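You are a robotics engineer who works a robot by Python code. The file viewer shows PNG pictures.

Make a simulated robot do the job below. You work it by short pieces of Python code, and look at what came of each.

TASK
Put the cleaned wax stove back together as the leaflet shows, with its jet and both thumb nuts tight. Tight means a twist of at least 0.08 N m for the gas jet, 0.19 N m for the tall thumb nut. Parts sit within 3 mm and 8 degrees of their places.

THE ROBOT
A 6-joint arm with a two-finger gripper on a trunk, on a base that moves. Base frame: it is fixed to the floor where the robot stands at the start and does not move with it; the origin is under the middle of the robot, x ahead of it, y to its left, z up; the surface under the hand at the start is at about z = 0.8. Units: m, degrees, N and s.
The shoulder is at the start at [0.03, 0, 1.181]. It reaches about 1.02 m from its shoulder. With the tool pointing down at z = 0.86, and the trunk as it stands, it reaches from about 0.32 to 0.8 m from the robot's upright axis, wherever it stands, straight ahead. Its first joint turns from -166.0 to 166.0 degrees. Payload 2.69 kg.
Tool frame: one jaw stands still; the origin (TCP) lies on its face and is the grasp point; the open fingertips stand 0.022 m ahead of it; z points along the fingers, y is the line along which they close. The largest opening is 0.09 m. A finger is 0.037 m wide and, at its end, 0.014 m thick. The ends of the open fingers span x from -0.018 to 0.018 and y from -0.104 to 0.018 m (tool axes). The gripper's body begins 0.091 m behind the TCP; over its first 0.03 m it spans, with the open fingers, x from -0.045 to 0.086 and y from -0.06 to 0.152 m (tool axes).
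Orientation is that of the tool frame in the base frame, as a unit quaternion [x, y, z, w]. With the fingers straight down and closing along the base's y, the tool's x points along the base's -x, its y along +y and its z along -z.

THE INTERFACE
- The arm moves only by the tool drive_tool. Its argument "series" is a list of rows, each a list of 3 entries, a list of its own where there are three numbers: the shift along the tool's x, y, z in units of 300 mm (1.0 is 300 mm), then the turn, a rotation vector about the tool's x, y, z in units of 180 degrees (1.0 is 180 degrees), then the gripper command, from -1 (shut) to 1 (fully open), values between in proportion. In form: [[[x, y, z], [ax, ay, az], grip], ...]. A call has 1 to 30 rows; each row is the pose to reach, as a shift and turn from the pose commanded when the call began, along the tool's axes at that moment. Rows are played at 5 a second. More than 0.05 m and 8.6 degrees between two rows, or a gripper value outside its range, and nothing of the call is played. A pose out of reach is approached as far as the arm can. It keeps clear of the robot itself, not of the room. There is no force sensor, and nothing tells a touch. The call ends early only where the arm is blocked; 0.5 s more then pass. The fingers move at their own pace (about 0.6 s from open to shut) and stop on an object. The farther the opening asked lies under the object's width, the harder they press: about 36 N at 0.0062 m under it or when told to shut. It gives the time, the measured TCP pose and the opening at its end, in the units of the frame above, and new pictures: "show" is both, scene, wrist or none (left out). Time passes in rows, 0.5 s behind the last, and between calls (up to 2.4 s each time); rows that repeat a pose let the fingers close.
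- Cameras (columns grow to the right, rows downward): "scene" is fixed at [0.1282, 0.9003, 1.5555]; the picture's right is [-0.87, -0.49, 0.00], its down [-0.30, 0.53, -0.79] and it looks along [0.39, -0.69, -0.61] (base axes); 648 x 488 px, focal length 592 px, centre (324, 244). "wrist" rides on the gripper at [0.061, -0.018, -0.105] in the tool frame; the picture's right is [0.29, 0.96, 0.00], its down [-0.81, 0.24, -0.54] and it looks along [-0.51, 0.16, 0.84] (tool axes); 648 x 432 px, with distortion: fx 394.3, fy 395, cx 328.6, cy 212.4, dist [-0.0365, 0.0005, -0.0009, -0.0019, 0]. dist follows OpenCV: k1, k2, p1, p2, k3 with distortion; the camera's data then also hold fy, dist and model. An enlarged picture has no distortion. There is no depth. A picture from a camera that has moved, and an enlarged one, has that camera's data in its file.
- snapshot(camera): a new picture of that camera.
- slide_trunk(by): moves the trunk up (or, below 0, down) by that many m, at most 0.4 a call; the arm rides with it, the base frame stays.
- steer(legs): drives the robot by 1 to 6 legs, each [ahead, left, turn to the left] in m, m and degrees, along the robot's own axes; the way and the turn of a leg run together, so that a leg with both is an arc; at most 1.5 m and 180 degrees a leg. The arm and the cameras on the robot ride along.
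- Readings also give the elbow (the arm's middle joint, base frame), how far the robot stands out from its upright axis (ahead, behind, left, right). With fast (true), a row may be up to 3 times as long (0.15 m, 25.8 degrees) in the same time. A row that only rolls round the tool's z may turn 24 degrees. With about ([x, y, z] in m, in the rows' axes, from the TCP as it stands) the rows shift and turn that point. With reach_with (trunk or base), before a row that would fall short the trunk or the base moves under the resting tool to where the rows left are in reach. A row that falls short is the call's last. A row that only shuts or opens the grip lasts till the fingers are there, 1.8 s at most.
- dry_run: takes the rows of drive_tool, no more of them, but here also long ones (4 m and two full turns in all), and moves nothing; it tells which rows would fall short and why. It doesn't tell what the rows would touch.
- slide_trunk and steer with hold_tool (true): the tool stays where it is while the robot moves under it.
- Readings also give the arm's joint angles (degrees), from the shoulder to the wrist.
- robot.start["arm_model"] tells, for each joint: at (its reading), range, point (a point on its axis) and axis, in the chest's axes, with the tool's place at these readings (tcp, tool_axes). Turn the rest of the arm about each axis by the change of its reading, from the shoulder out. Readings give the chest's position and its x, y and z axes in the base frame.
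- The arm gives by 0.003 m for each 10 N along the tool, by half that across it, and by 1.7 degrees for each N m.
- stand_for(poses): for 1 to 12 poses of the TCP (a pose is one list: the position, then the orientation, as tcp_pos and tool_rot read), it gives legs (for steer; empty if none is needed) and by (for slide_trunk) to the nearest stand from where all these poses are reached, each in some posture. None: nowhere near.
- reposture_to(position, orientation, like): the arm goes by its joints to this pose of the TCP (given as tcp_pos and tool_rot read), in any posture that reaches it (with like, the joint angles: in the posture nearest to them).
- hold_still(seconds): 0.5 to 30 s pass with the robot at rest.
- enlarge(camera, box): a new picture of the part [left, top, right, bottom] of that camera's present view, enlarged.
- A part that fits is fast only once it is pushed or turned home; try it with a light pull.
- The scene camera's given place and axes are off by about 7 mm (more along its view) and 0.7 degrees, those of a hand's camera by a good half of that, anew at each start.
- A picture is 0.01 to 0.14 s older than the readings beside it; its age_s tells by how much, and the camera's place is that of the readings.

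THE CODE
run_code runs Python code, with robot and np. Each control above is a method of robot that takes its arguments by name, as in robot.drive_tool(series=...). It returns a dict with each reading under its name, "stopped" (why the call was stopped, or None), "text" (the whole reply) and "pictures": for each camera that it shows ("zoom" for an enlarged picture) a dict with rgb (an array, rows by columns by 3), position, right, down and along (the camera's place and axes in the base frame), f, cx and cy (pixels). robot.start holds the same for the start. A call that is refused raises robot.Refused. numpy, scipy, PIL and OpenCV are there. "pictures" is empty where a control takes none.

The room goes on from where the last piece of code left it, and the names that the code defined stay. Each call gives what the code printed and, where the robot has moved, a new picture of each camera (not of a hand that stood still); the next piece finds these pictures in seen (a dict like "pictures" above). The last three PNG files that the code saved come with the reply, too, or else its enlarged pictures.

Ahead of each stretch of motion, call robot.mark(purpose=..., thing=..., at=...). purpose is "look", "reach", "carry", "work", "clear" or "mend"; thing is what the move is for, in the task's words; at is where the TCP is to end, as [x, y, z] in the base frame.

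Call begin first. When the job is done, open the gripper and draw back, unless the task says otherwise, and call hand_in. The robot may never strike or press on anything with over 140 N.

Request:
begin()

```text
The code runs in /workdir/runs/start0.
t: 0.0
tcp_pos: [0.4945, -0.2479, 1.1006]
tool_rot: [0.001, 1.0, -0.001, -0.001]
opening: 0.0901
joint angles: [28.2, 24.1, 0.0, 103.0, 0.0, 52.8, -28.2]
elbow: [0.2068, -0.0931, 1.5339]
trunk travel left (down, up): [-0.25, 0.29]
robot x, y, heading: [-0.0017, 0.0002, -0.3]
stands out: [0.556, 0.27, 0.27, 0.356]
chest position: [0.0026, -0.001, 1.1802]
chest axes: [[1.0, 0.0, -0.0026], [0.0, 1.0, 0.0012], [0.0026, -0.0012, 1.0]]
at 0 s; pictures: scene, wrist
```

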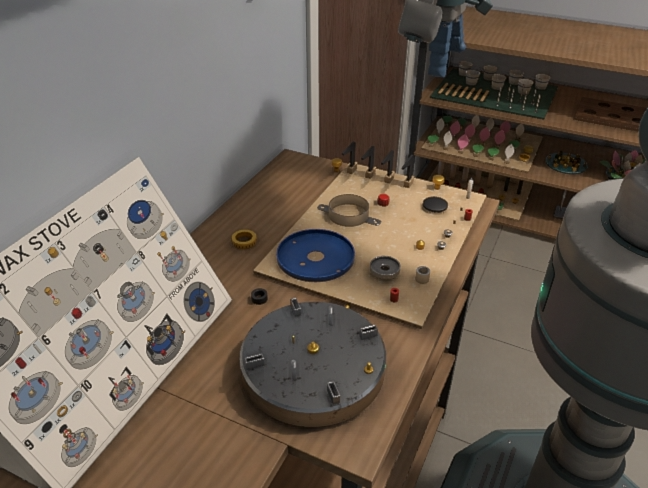

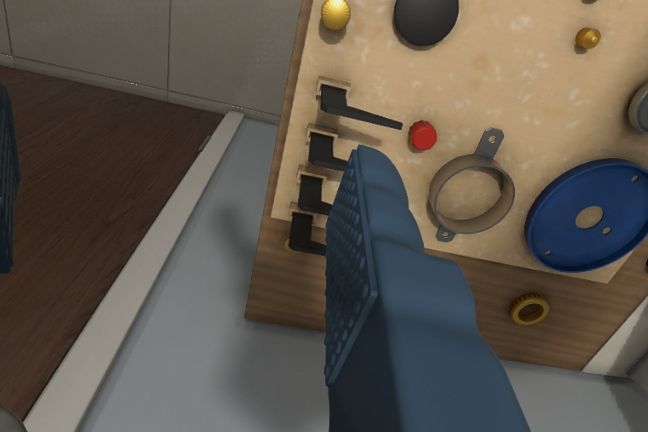

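```python
from PIL import Image
import cv2, os
print(robot.start.keys())
print(robot.start['arm_model'])
for k,v in robot.start['pictures'].items():
    print(k,{a:b for a,b in v.items() if a!='rgb'})
def zoom(cam,box,name):
    r=robot.enlarge(camera=cam,box=box)
    p=r['pictures']['zoom']
    Image.fromarray(p['rgb']).save(name)
    print(name,p['rgb'].shape,{a:b for a,b in p.items() if a!='rgb'})
    return p
z1=zoom('scene',[0,150,240,330],'a.png')
z2=zoom('scene',[0,300,240,488],'b.png')
z3=zoom('scene',[220,130,500,340],'c.png')
```

```text
dict_keys(['stopped', 'text', 't', 'tcp_pos', 'tool_rot', 'opening', 'joint angles', 'elbow', 'trunk travel left (down, up)', 'robot x, y, heading', 'stands out', 'chest position', 'chest axes', 'pictures', 'arm_model'])
{'at': [28.16, 24.11, 0.0, 103.01, 0.03, 52.79, -28.18], 'range': [[-164.0, 164.0], [-84.0, 118.0], [0.0, 0.0], [2.0, 147.0], [-164.0, 164.0], [-115.0, 115.0], [-172.0, 172.0]], 'point': [[0.0273, 0.0012, -0.1724], [0.0269, 0.0014, 0.0007], [0.0704, -0.0219, 0.112], [0.2038, -0.0933, 0.3554], [0.3092, -0.1497, 0.315], [0.4886, -0.2457, 0.1619], [0.4889, -0.2458, 0.0919]], 'axis': [[0.0026, -0.0012, -1.0], [0.4719, 0.8817, 0.0002], [0.0, 0.0, 0.0], [0.4719, 0.8817, 0.0002], [0.7047, -0.377, -0.6011], [0.4722, 0.8815, 0.0006], [0.0042, -0.0016, -1.0]], 'slides': [False, False, False, False, False, False, False], 'tcp': [0.4896, -0.2461, -0.0761], 'tool_axes': [[-1.0, -0.0001, -0.0042], [0.0, 1.0, -0.0016], [0.0042, -0.0016, -1.0]]}
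scene {'position': array([0.1282, 0.9003, 1.5555]), 'right': array([-0.8711, -0.4911,  0.    ]), 'down': array([-0.3015,  0.5347, -0.7894]), 'along': array([ 0.3877, -0.6876, -0.6139]), 'f': 591.9, 'cx': 324.0, 'cy': 244.0, 'age_s': 0.022}
wrist {'position': array([ 0.4321, -0.2673,  1.2068]), 'right': array([-0.2873,  0.9578,  0.0014]), 'down': array([0.8095, 0.2421, 0.5349]), 'along': array([ 0.512 ,  0.1548, -0.845 ]), 'f': 394.3, 'cx': 328.6, 'cy': 212.4, 'fy': 395.0, 'dist': array([-0.0365,  0.0005, -0.0009, -0.0019,  0.    ]), 'model': 'radial', 'age_s': 0.048}
a.png (488, 648, 3) {'position': array([0.1282, 0.9003, 1.5555]), 'right': array([-0.8711, -0.4911,  0.    ]), 'down': array([-0.3015,  0.5347, -0.7894]), 'along': array([ 0.3877, -0.6876, -0.6139]), 'f': 1598.1, 'cx': 874.8, 'cy': 254.8, 'age_s': 0.022}
b.png (488, 648, 3) {'position': array([0.1282, 0.9003, 1.5555]), 'right': array([-0.8711, -0.4911,  0.    ]), 'down': array([-0.3015,  0.5347, -0.7894]), 'along': array([ 0.3877, -0.6876, -0.6139]), 'f': 1536.4, 'cx': 841.0, 'cy': -145.4, 'age_s': 0.022}
c.png (488, 648, 3) {'position': array([0.1282, 0.9003, 1.5555]), 'right': array([-0.8711, -0.4911,  0.    ]), 'down': array([-0.3015,  0.5347, -0.7894]), 'along': array([ 0.3877, -0.6876, -0.6139]), 'f': 1369.8, 'cx': 240.7, 'cy': 264.8, 'age_s': 0.022}
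at 0 s; pictures: a.png, b.png, c.png
```

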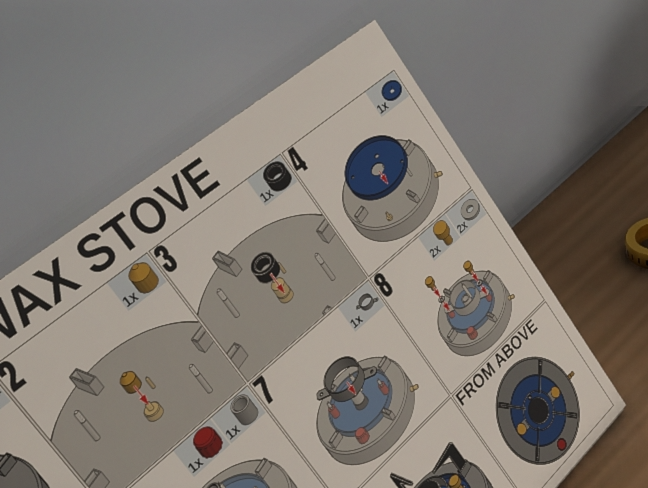

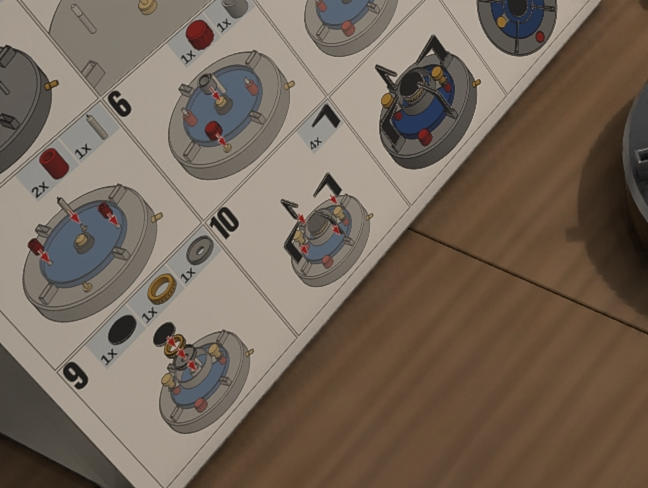

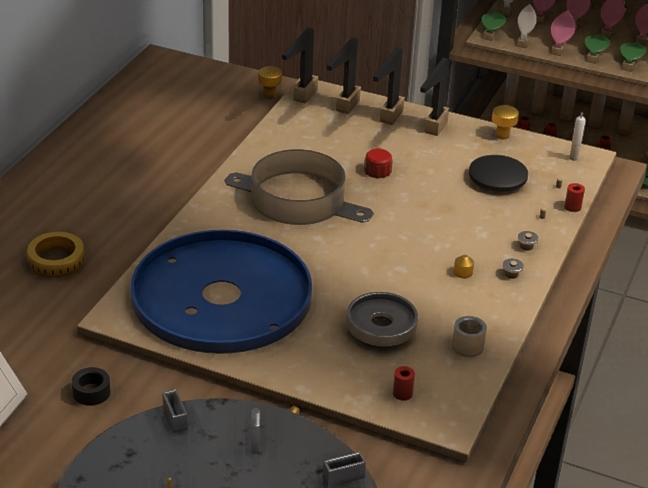

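```python
def mosaic(cam,boxes,name,cols=2):
    ims=[]
    for b in boxes:
        p=robot.enlarge(camera=cam,box=b)['pictures']['zoom']
        ims.append(p['rgb'])
    h=max(i.shape[0] for i in ims); w=max(i.shape[1] for i in ims)
    rows=(len(ims)+cols-1)//cols
    M=np.zeros((rows*h,cols*w,3),np.uint8)
    for k,i in enumerate(ims):
        M[(k//cols)*h:(k//cols)*h+i.shape[0],(k%cols)*w:(k%cols)*w+i.shape[1]]=i
    Image.fromarray(M).save(name)
mosaic('scene',[[0,270,108,351],[55,210,163,291],[100,170,208,251],[0,345,108,426]],'a.png')
mosaic('scene',[[45,295,153,376],[85,255,193,336],[125,215,233,296],[25,395,133,476]],'b.png')
mosaic('scene',[[75,340,183,421],[115,300,223,381],[145,255,253,336],[0,300,108,381]],'c.png')
```

```text
at 0 s; pictures: a.png, b.png, c.png
```

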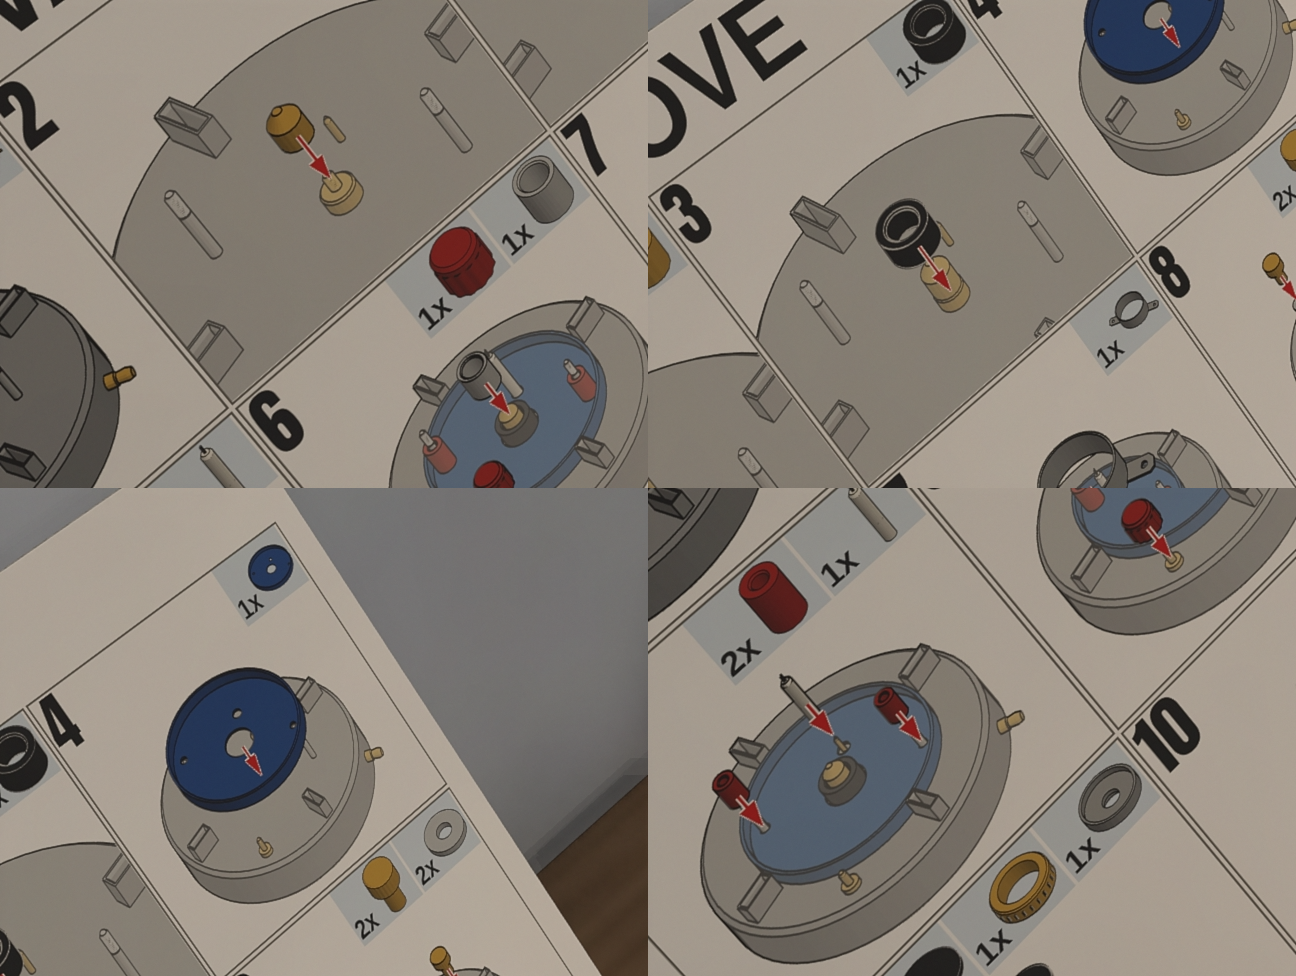

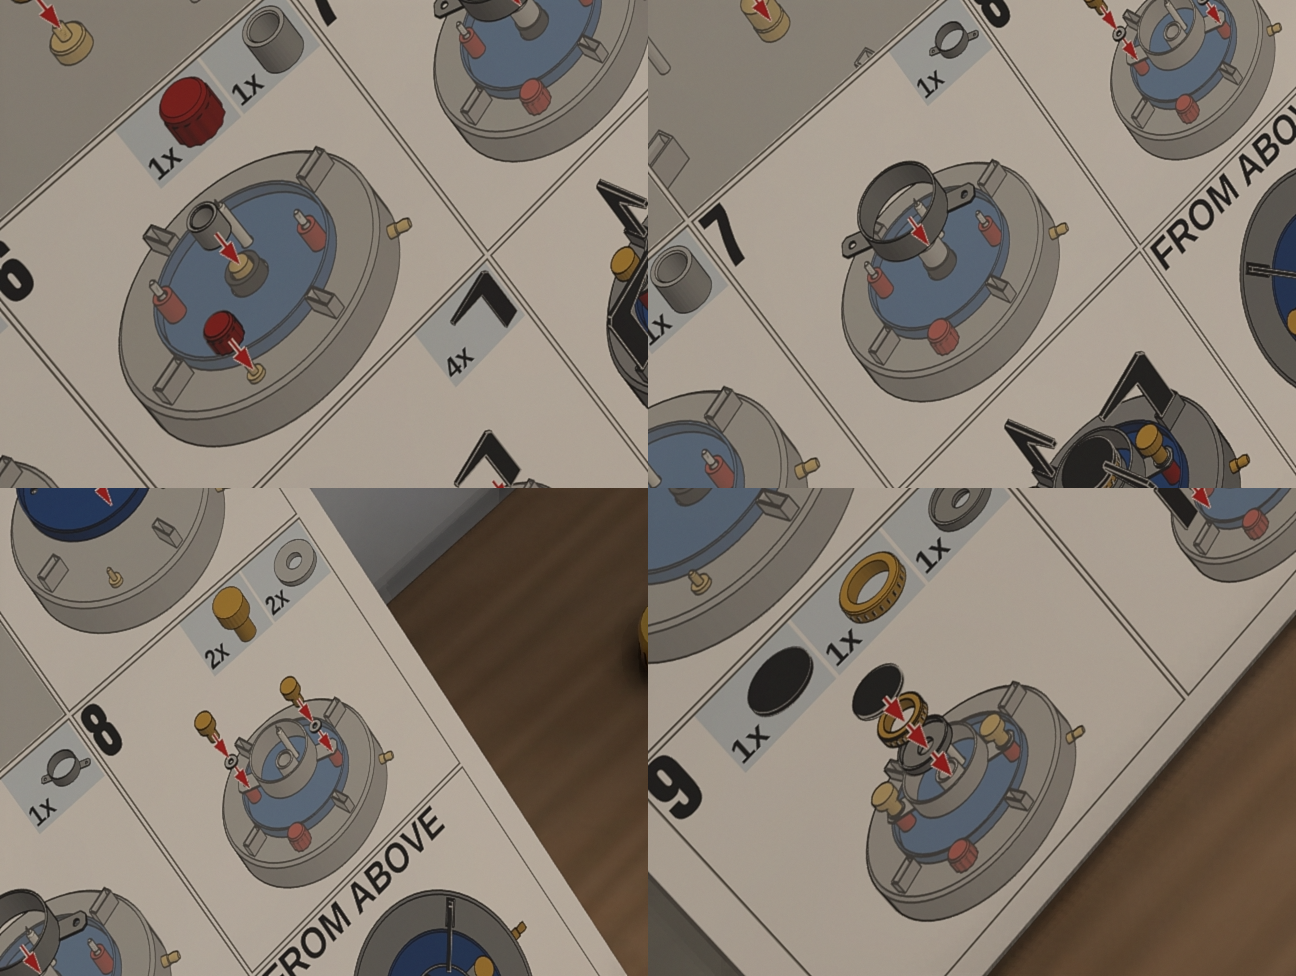

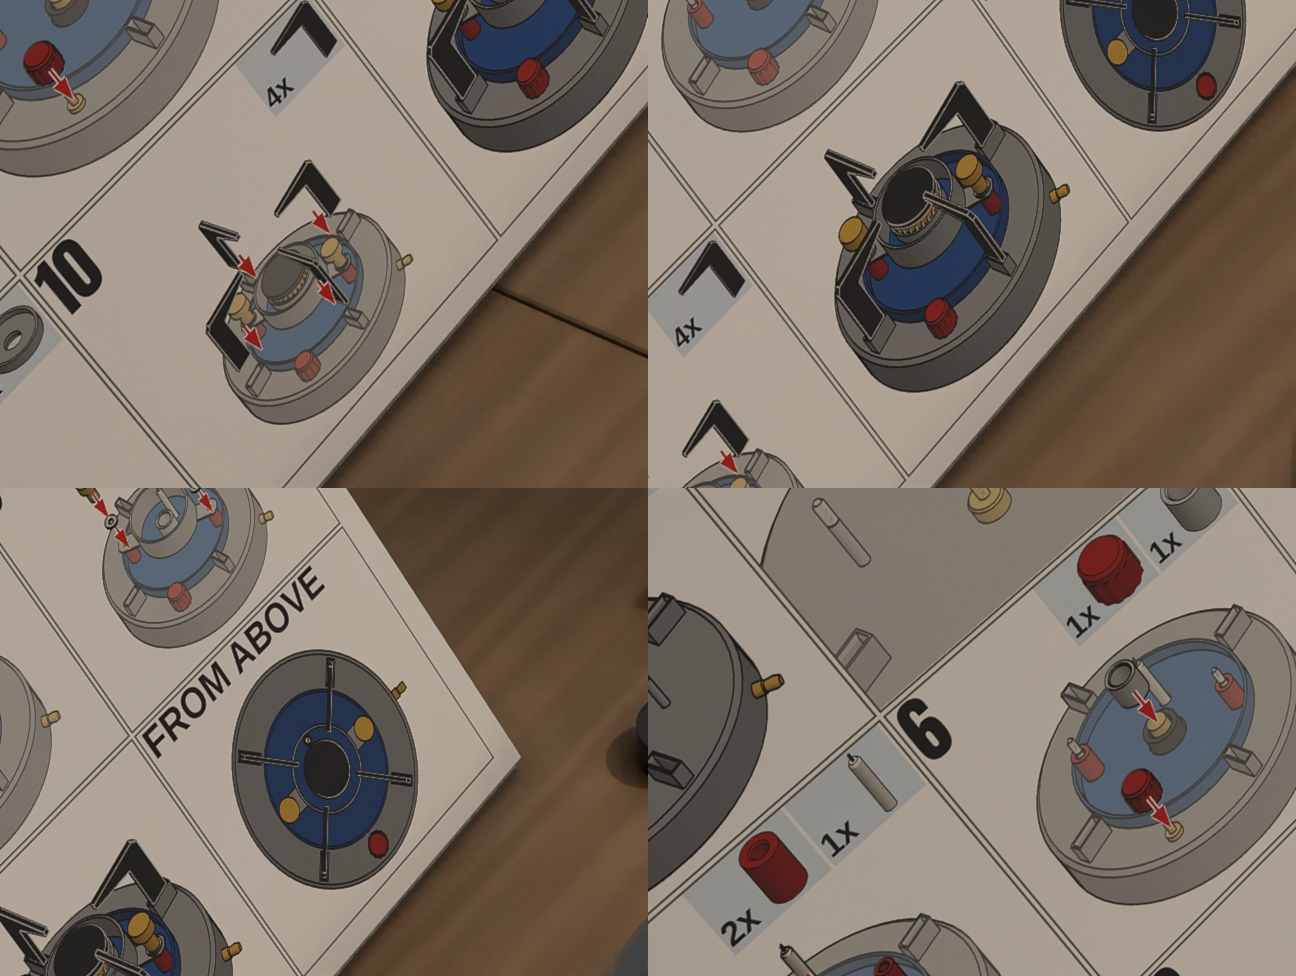

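```python
mosaic('scene',[[230,285,338,366],[295,290,403,371],[235,345,343,426],[295,345,403,426]],'a.png')
mosaic('scene',[[320,130,428,211],[400,160,508,241],[370,215,478,296],[305,175,413,256]],'b.png')
mosaic('scene',[[265,215,373,296],[205,215,313,296],[350,240,458,321],[225,255,333,336]],'c.png')
```

```text
at 0 s; pictures: a.png, b.png, c.png
```

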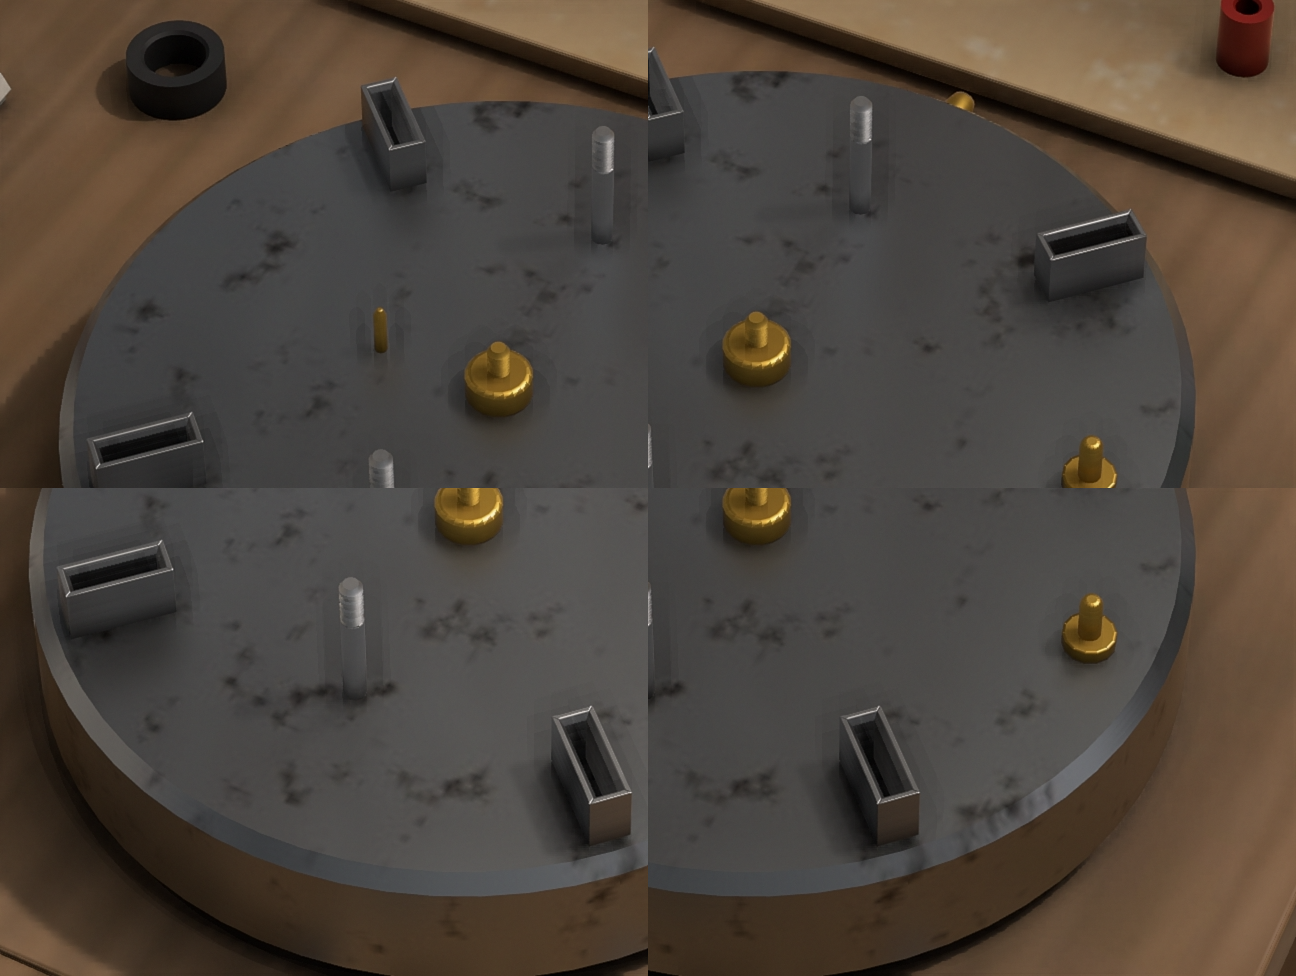

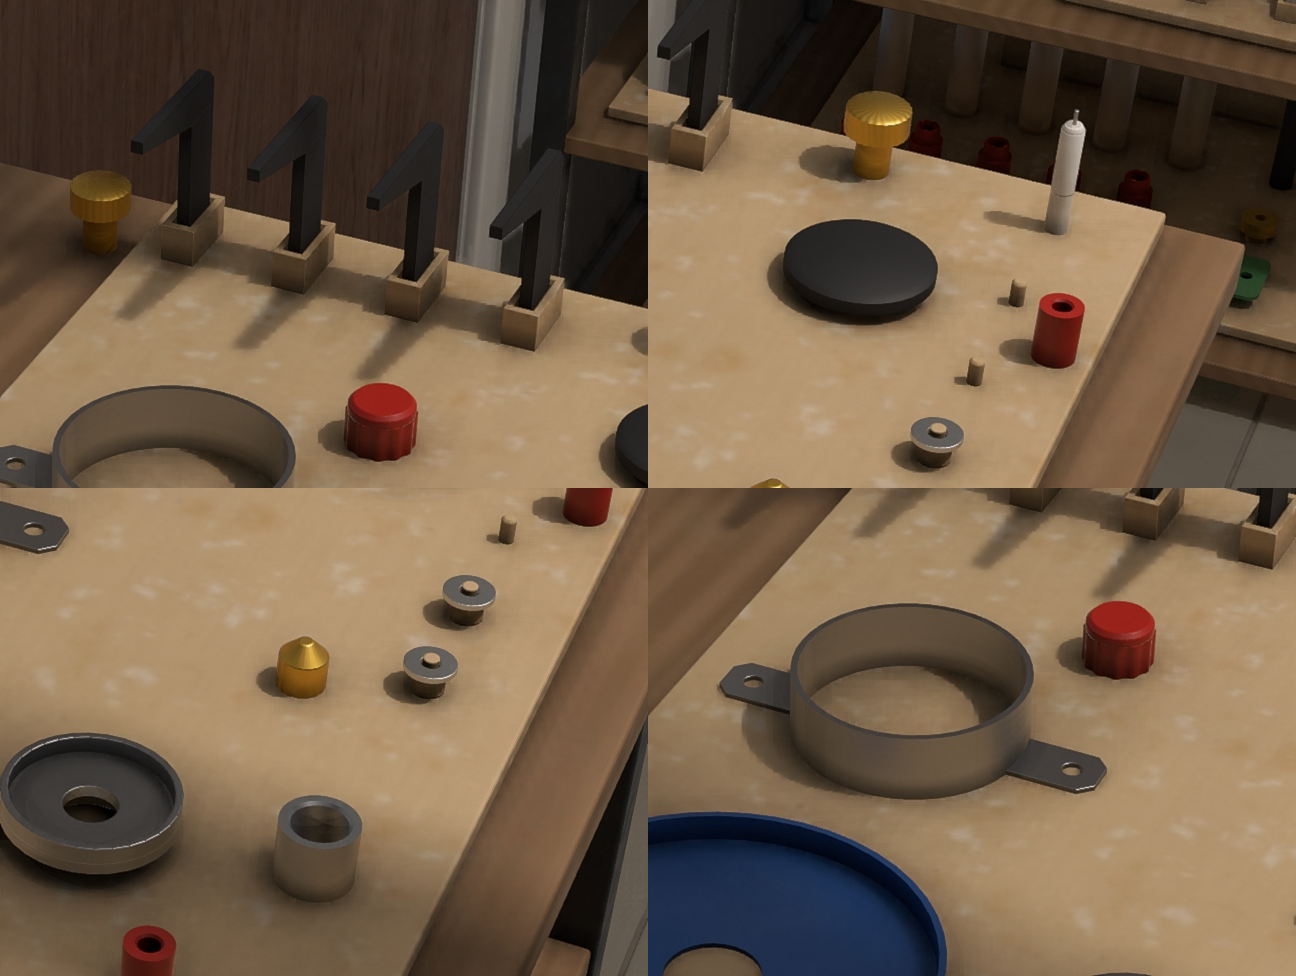

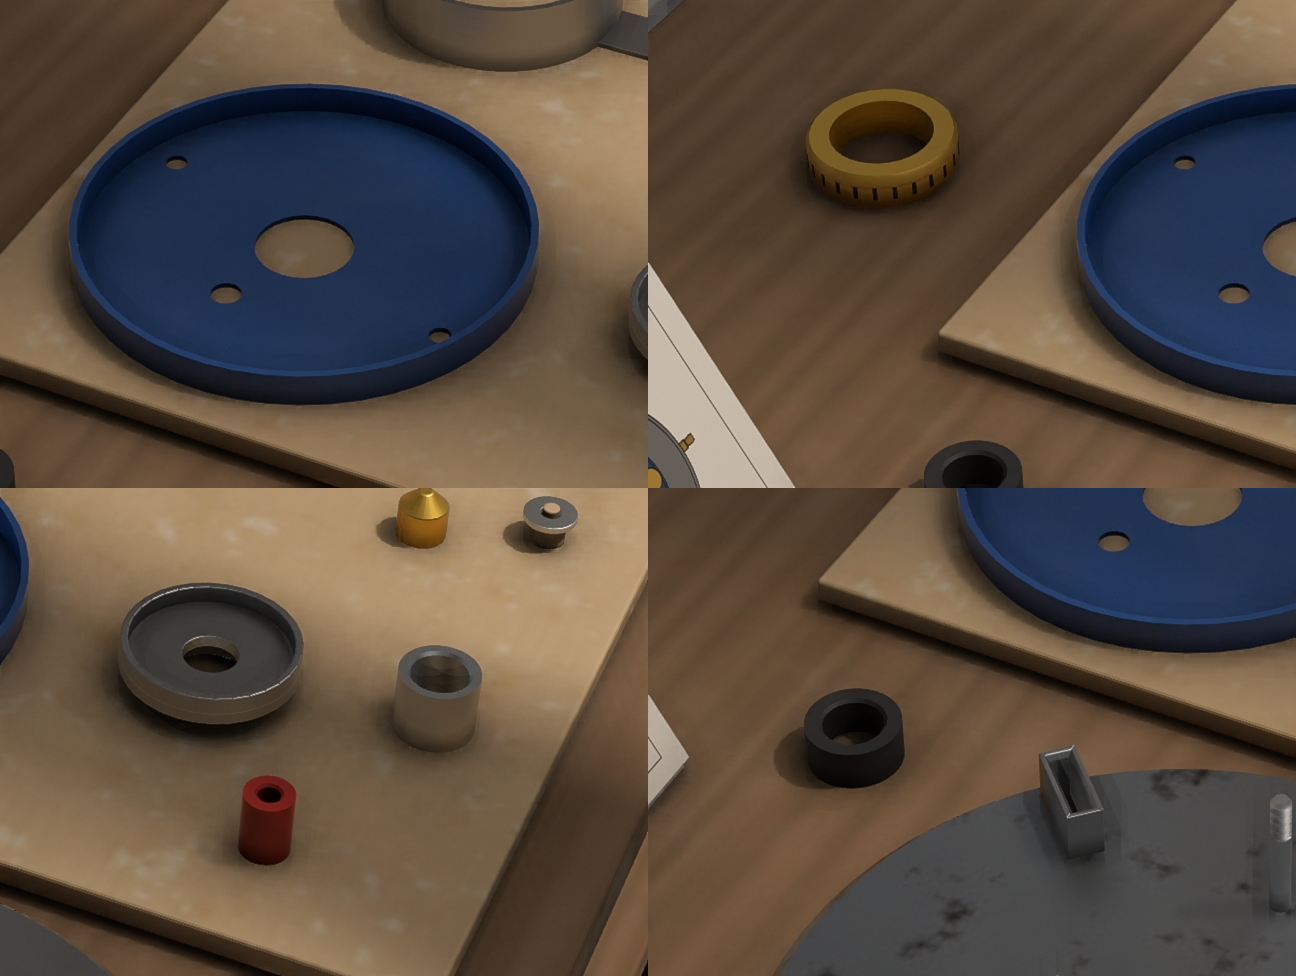

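```python
import time
t0=time.time()
p=robot.enlarge(camera='wrist',box=[0,0,648,432])['pictures']['zoom']
print(time.time()-t0, p['rgb'].shape,{a:b for a,b in p.items() if a!='rgb'})
p=robot.enlarge(camera='wrist',box=[270,0,486,144])['pictures']['zoom']
print(time.time()-t0, p['rgb'].shape,{a:b for a,b in p.items() if a!='rgb'})
mosaic('wrist',[[270,0,486,144],[432,0,648,144],[270,120,486,264],[432,120,648,264]],'a.png')
mosaic('wrist',[[290,130,450,237],[290,230,450,337],[290,320,450,427],[0,70,324,286]],'b.png')
```

```text
1.021568775177002 (436, 648, 3) {'position': array([ 0.4321, -0.2673,  1.2068]), 'right': array([-0.2873,  0.9578,  0.0014]), 'down': array([0.8095, 0.2421, 0.5349]), 'along': array([ 0.512 ,  0.1548, -0.845 ]), 'f': 378.8, 'cx': 326.7, 'cy': 213.7, 'age_s': 0.048}
1.5506536960601807 (436, 648, 3) {'position': array([ 0.4321, -0.2673,  1.2068]), 'right': array([-0.2873,  0.9578,  0.0014]), 'down': array([0.8095, 0.2421, 0.5349]), 'along': array([ 0.512 ,  0.1548, -0.845 ]), 'f': 1164.2, 'cx': 173.9, 'cy': 637.2, 'age_s': 0.048}
at 0 s; pictures: a.png, b.png
```

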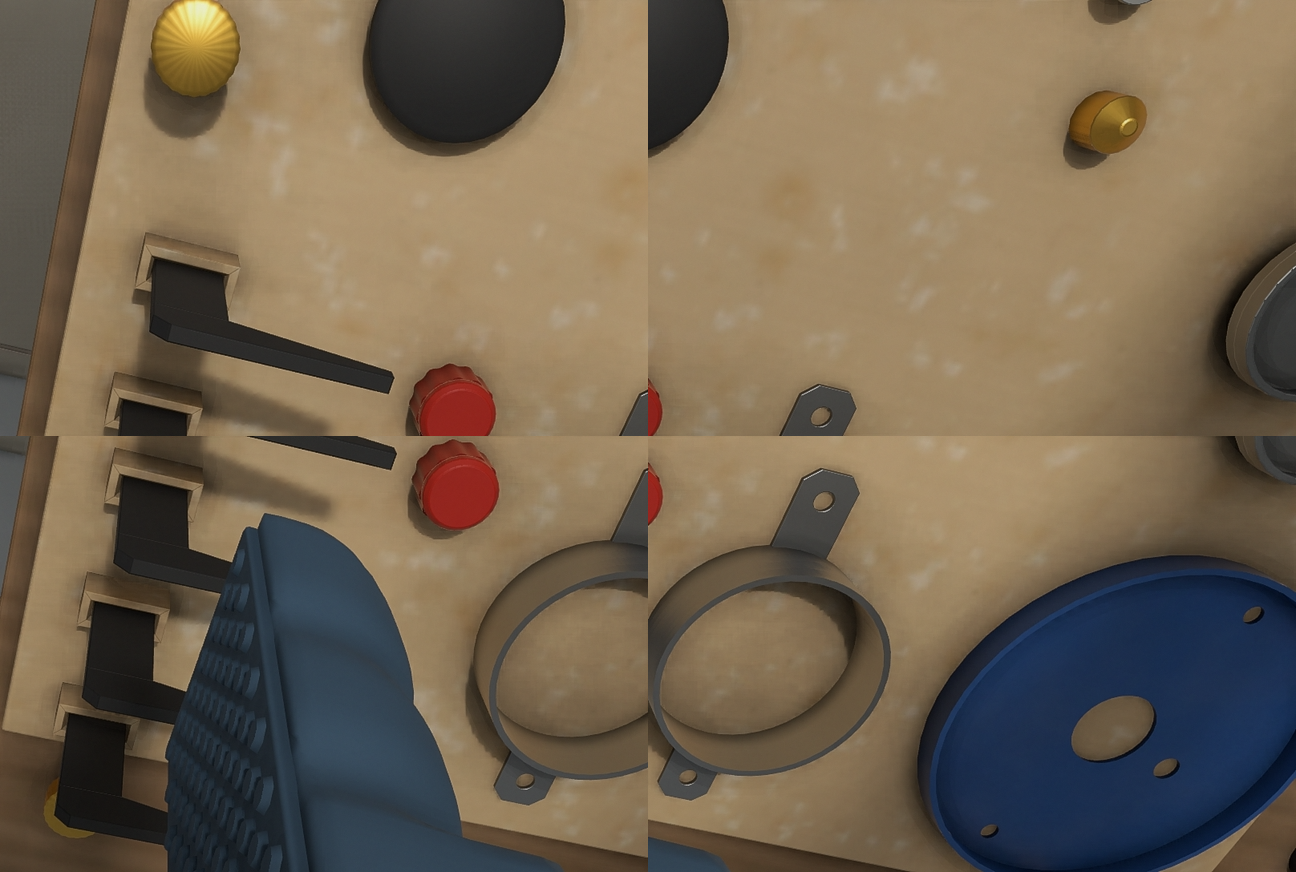

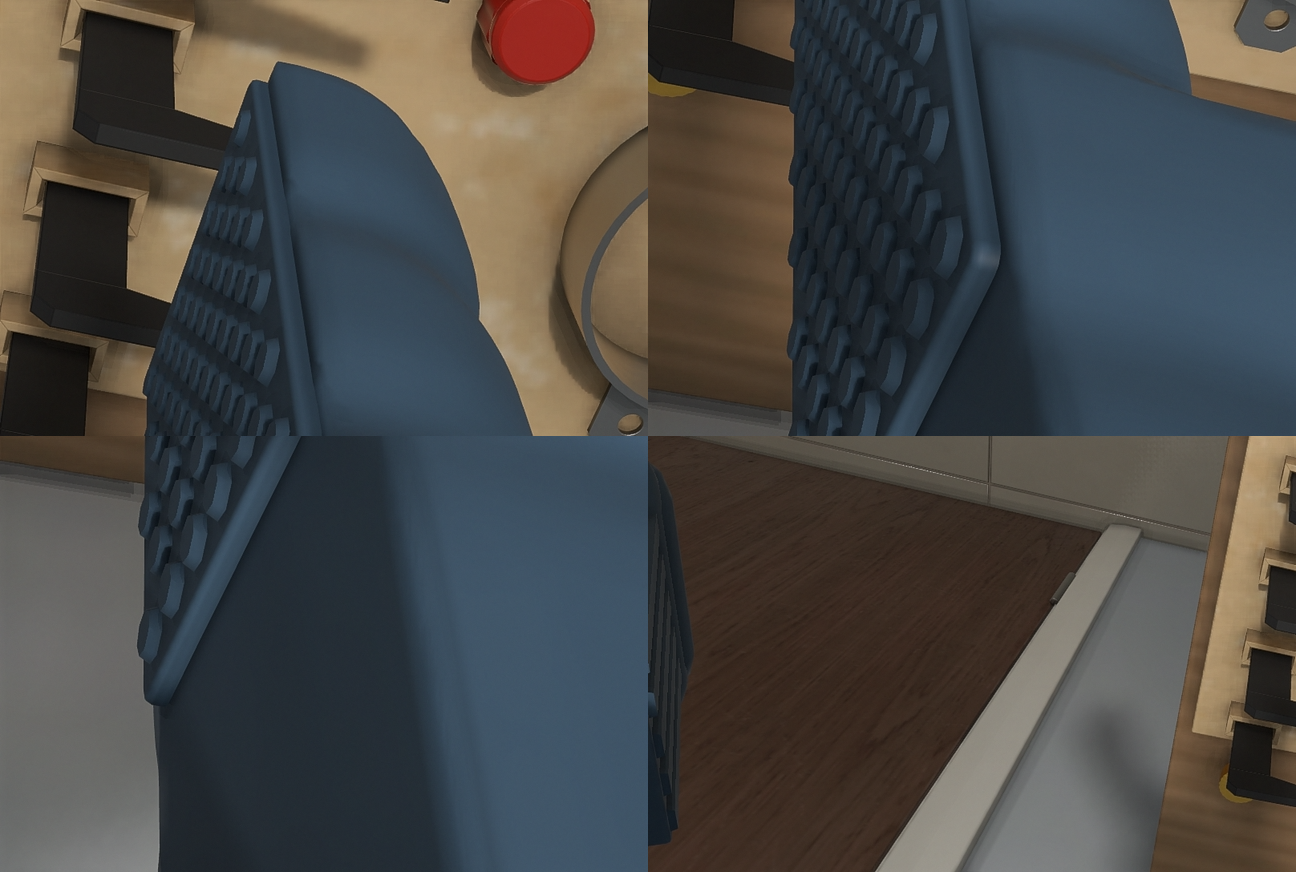

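```python
lib = r'''
import numpy as np, cv2, pickle, time
from PIL import Image
from scipy.spatial.transform import Rotation as Rot
from scipy.optimize import least_squares
class Cam:
    def __init__(s,pos,R,f,cx,cy,img=None):
        s.pos=np.array(pos,float); s.R=np.array(R,float); s.f=f; s.cx=cx; s.cy=cy; s.img=img  # R columns: right, down, along
    def proj(s,P):
        q=(np.asarray(P,float)-s.pos)@s.R
        return np.stack([s.cx+s.f*q[...,0]/q[...,2], s.cy+s.f*q[...,1]/q[...,2]],-1)
    def ray(s,uv):
        uv=np.asarray(uv,float)
        d=np.stack([(uv[...,0]-s.cx)/s.f,(uv[...,1]-s.cy)/s.f,np.ones(uv.shape[:-1])],-1)@s.R.T
        return d/np.linalg.norm(d,axis=-1,keepdims=True)
    def onz(s,uv,z):
        d=s.ray(uv); return s.pos+d*((z-s.pos[2])/d[...,2])[...,None]
def ortho(M):
    U,_,Vt=np.linalg.svd(M); return U@Vt
def camof(p):
    return Cam(p['position'],ortho(np.stack([p['right'],p['down'],p['along']],1)),p['f'],p['cx'],p['cy'],p['rgb'])
def tri(obs):
    A=np.zeros((3,3)); b=np.zeros(3)
    for c,uv in obs:
        d=c.ray(uv); M=np.eye(3)-np.outer(d,d); A+=M; b+=M@c.pos
    P=np.linalg.solve(A,b)
    res=[np.linalg.norm(np.cross(P-c.pos,c.ray(uv))) for c,uv in obs]
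    return P,res
'''
open('lib.py','w').write(lib); exec(lib)
def hires(cam,box,k):
    """stitched, undistorted picture, k times the native size; box in native px. pixel coords: centre of pixel i is i+0.5"""
    W,H=(648,488) if cam=='scene' else (648,432)
    f0,cx0,cy0=(591.9,324,244) if cam=='scene' else (394.3,328.6,212.4)
    tw,th=648/k,(488/k if cam=='scene' else 432/k)
    l,t,r,b=box
    nx=max(1,int(np.ceil((r-l-6)/(tw-6)-1e-6))); ny=max(1,int(np.ceil((b-t-6)/(th-6)-1e-6)))
    xs=np.linspace(l,r-tw,nx) if nx>1 else [min(max((l+r-tw)/2,0),W-tw)]
    ys=np.linspace(t,b-th,ny) if ny>1 else [min(max((t+b-th)/2,0),H-th)]
    f=f0*k; cx=(cx0-l)*k; cy=(cy0-t)*k
    w,h=int((r-l)*k),int((b-t)*k)
    acc=np.zeros((h,w,3),np.float32); wt=np.zeros((h,w),np.float32)
    for y in ys:
        for x in xs:
            p=robot.enlarge(camera=cam,box=[int(round(x)),int(round(y)),int(round(x+tw)),int(round(y+th))])['pictures']['zoom']
            s=f/p['f']
            M=np.array([[s,0,cx-0.5+s*(0.5-p['cx'])],[0,s,cy-0.5+s*(0.5-p['cy'])]])
            im=cv2.warpAffine(p['rgb'].astype(np.float32),M,(w,h),flags=cv2.INTER_CUBIC,borderMode=cv2.BORDER_REPLICATE)
            hh,ww=p['rgb'].shape[:2]
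            m=np.minimum(np.minimum(np.arange(ww),np.arange(ww)[::-1])[None,:],np.minimum(np.arange(hh),np.arange(hh)[::-1])[:,None]).astype(np.float32)
            m=np.clip(m,0,30)**2
            m=cv2.warpAffine(m,M,(w,h))
            acc+=im*m[...,None]; wt+=m
    img=np.clip(acc/np.maximum(wt,1e-6)[...,None],0,255).astype(np.uint8)
    c=camof(p); c.f=f; c.cx=cx; c.cy=cy; c.img=img; c.kind=cam
    return c
t0=time.time()
S0=hires('scene',[200,130,520,440],6)
W0=hires('wrist',[216,0,648,432],4)
print(time.time()-t0,S0.img.shape,W0.img.shape)
Image.fromarray(S0.img).save('S0.png'); Image.fromarray(W0.img).save('W0.png')
G=robot.enlarge(camera='scene',box=[370,0,514,108])['pictures']['zoom']; Image.fromarray(G['rgb']).save('a.png')
```

```text
23.69076633453369 (1860, 1920, 3) (1728, 1728, 3)
at 0 s; pictures: S0.png, W0.png, a.png
```

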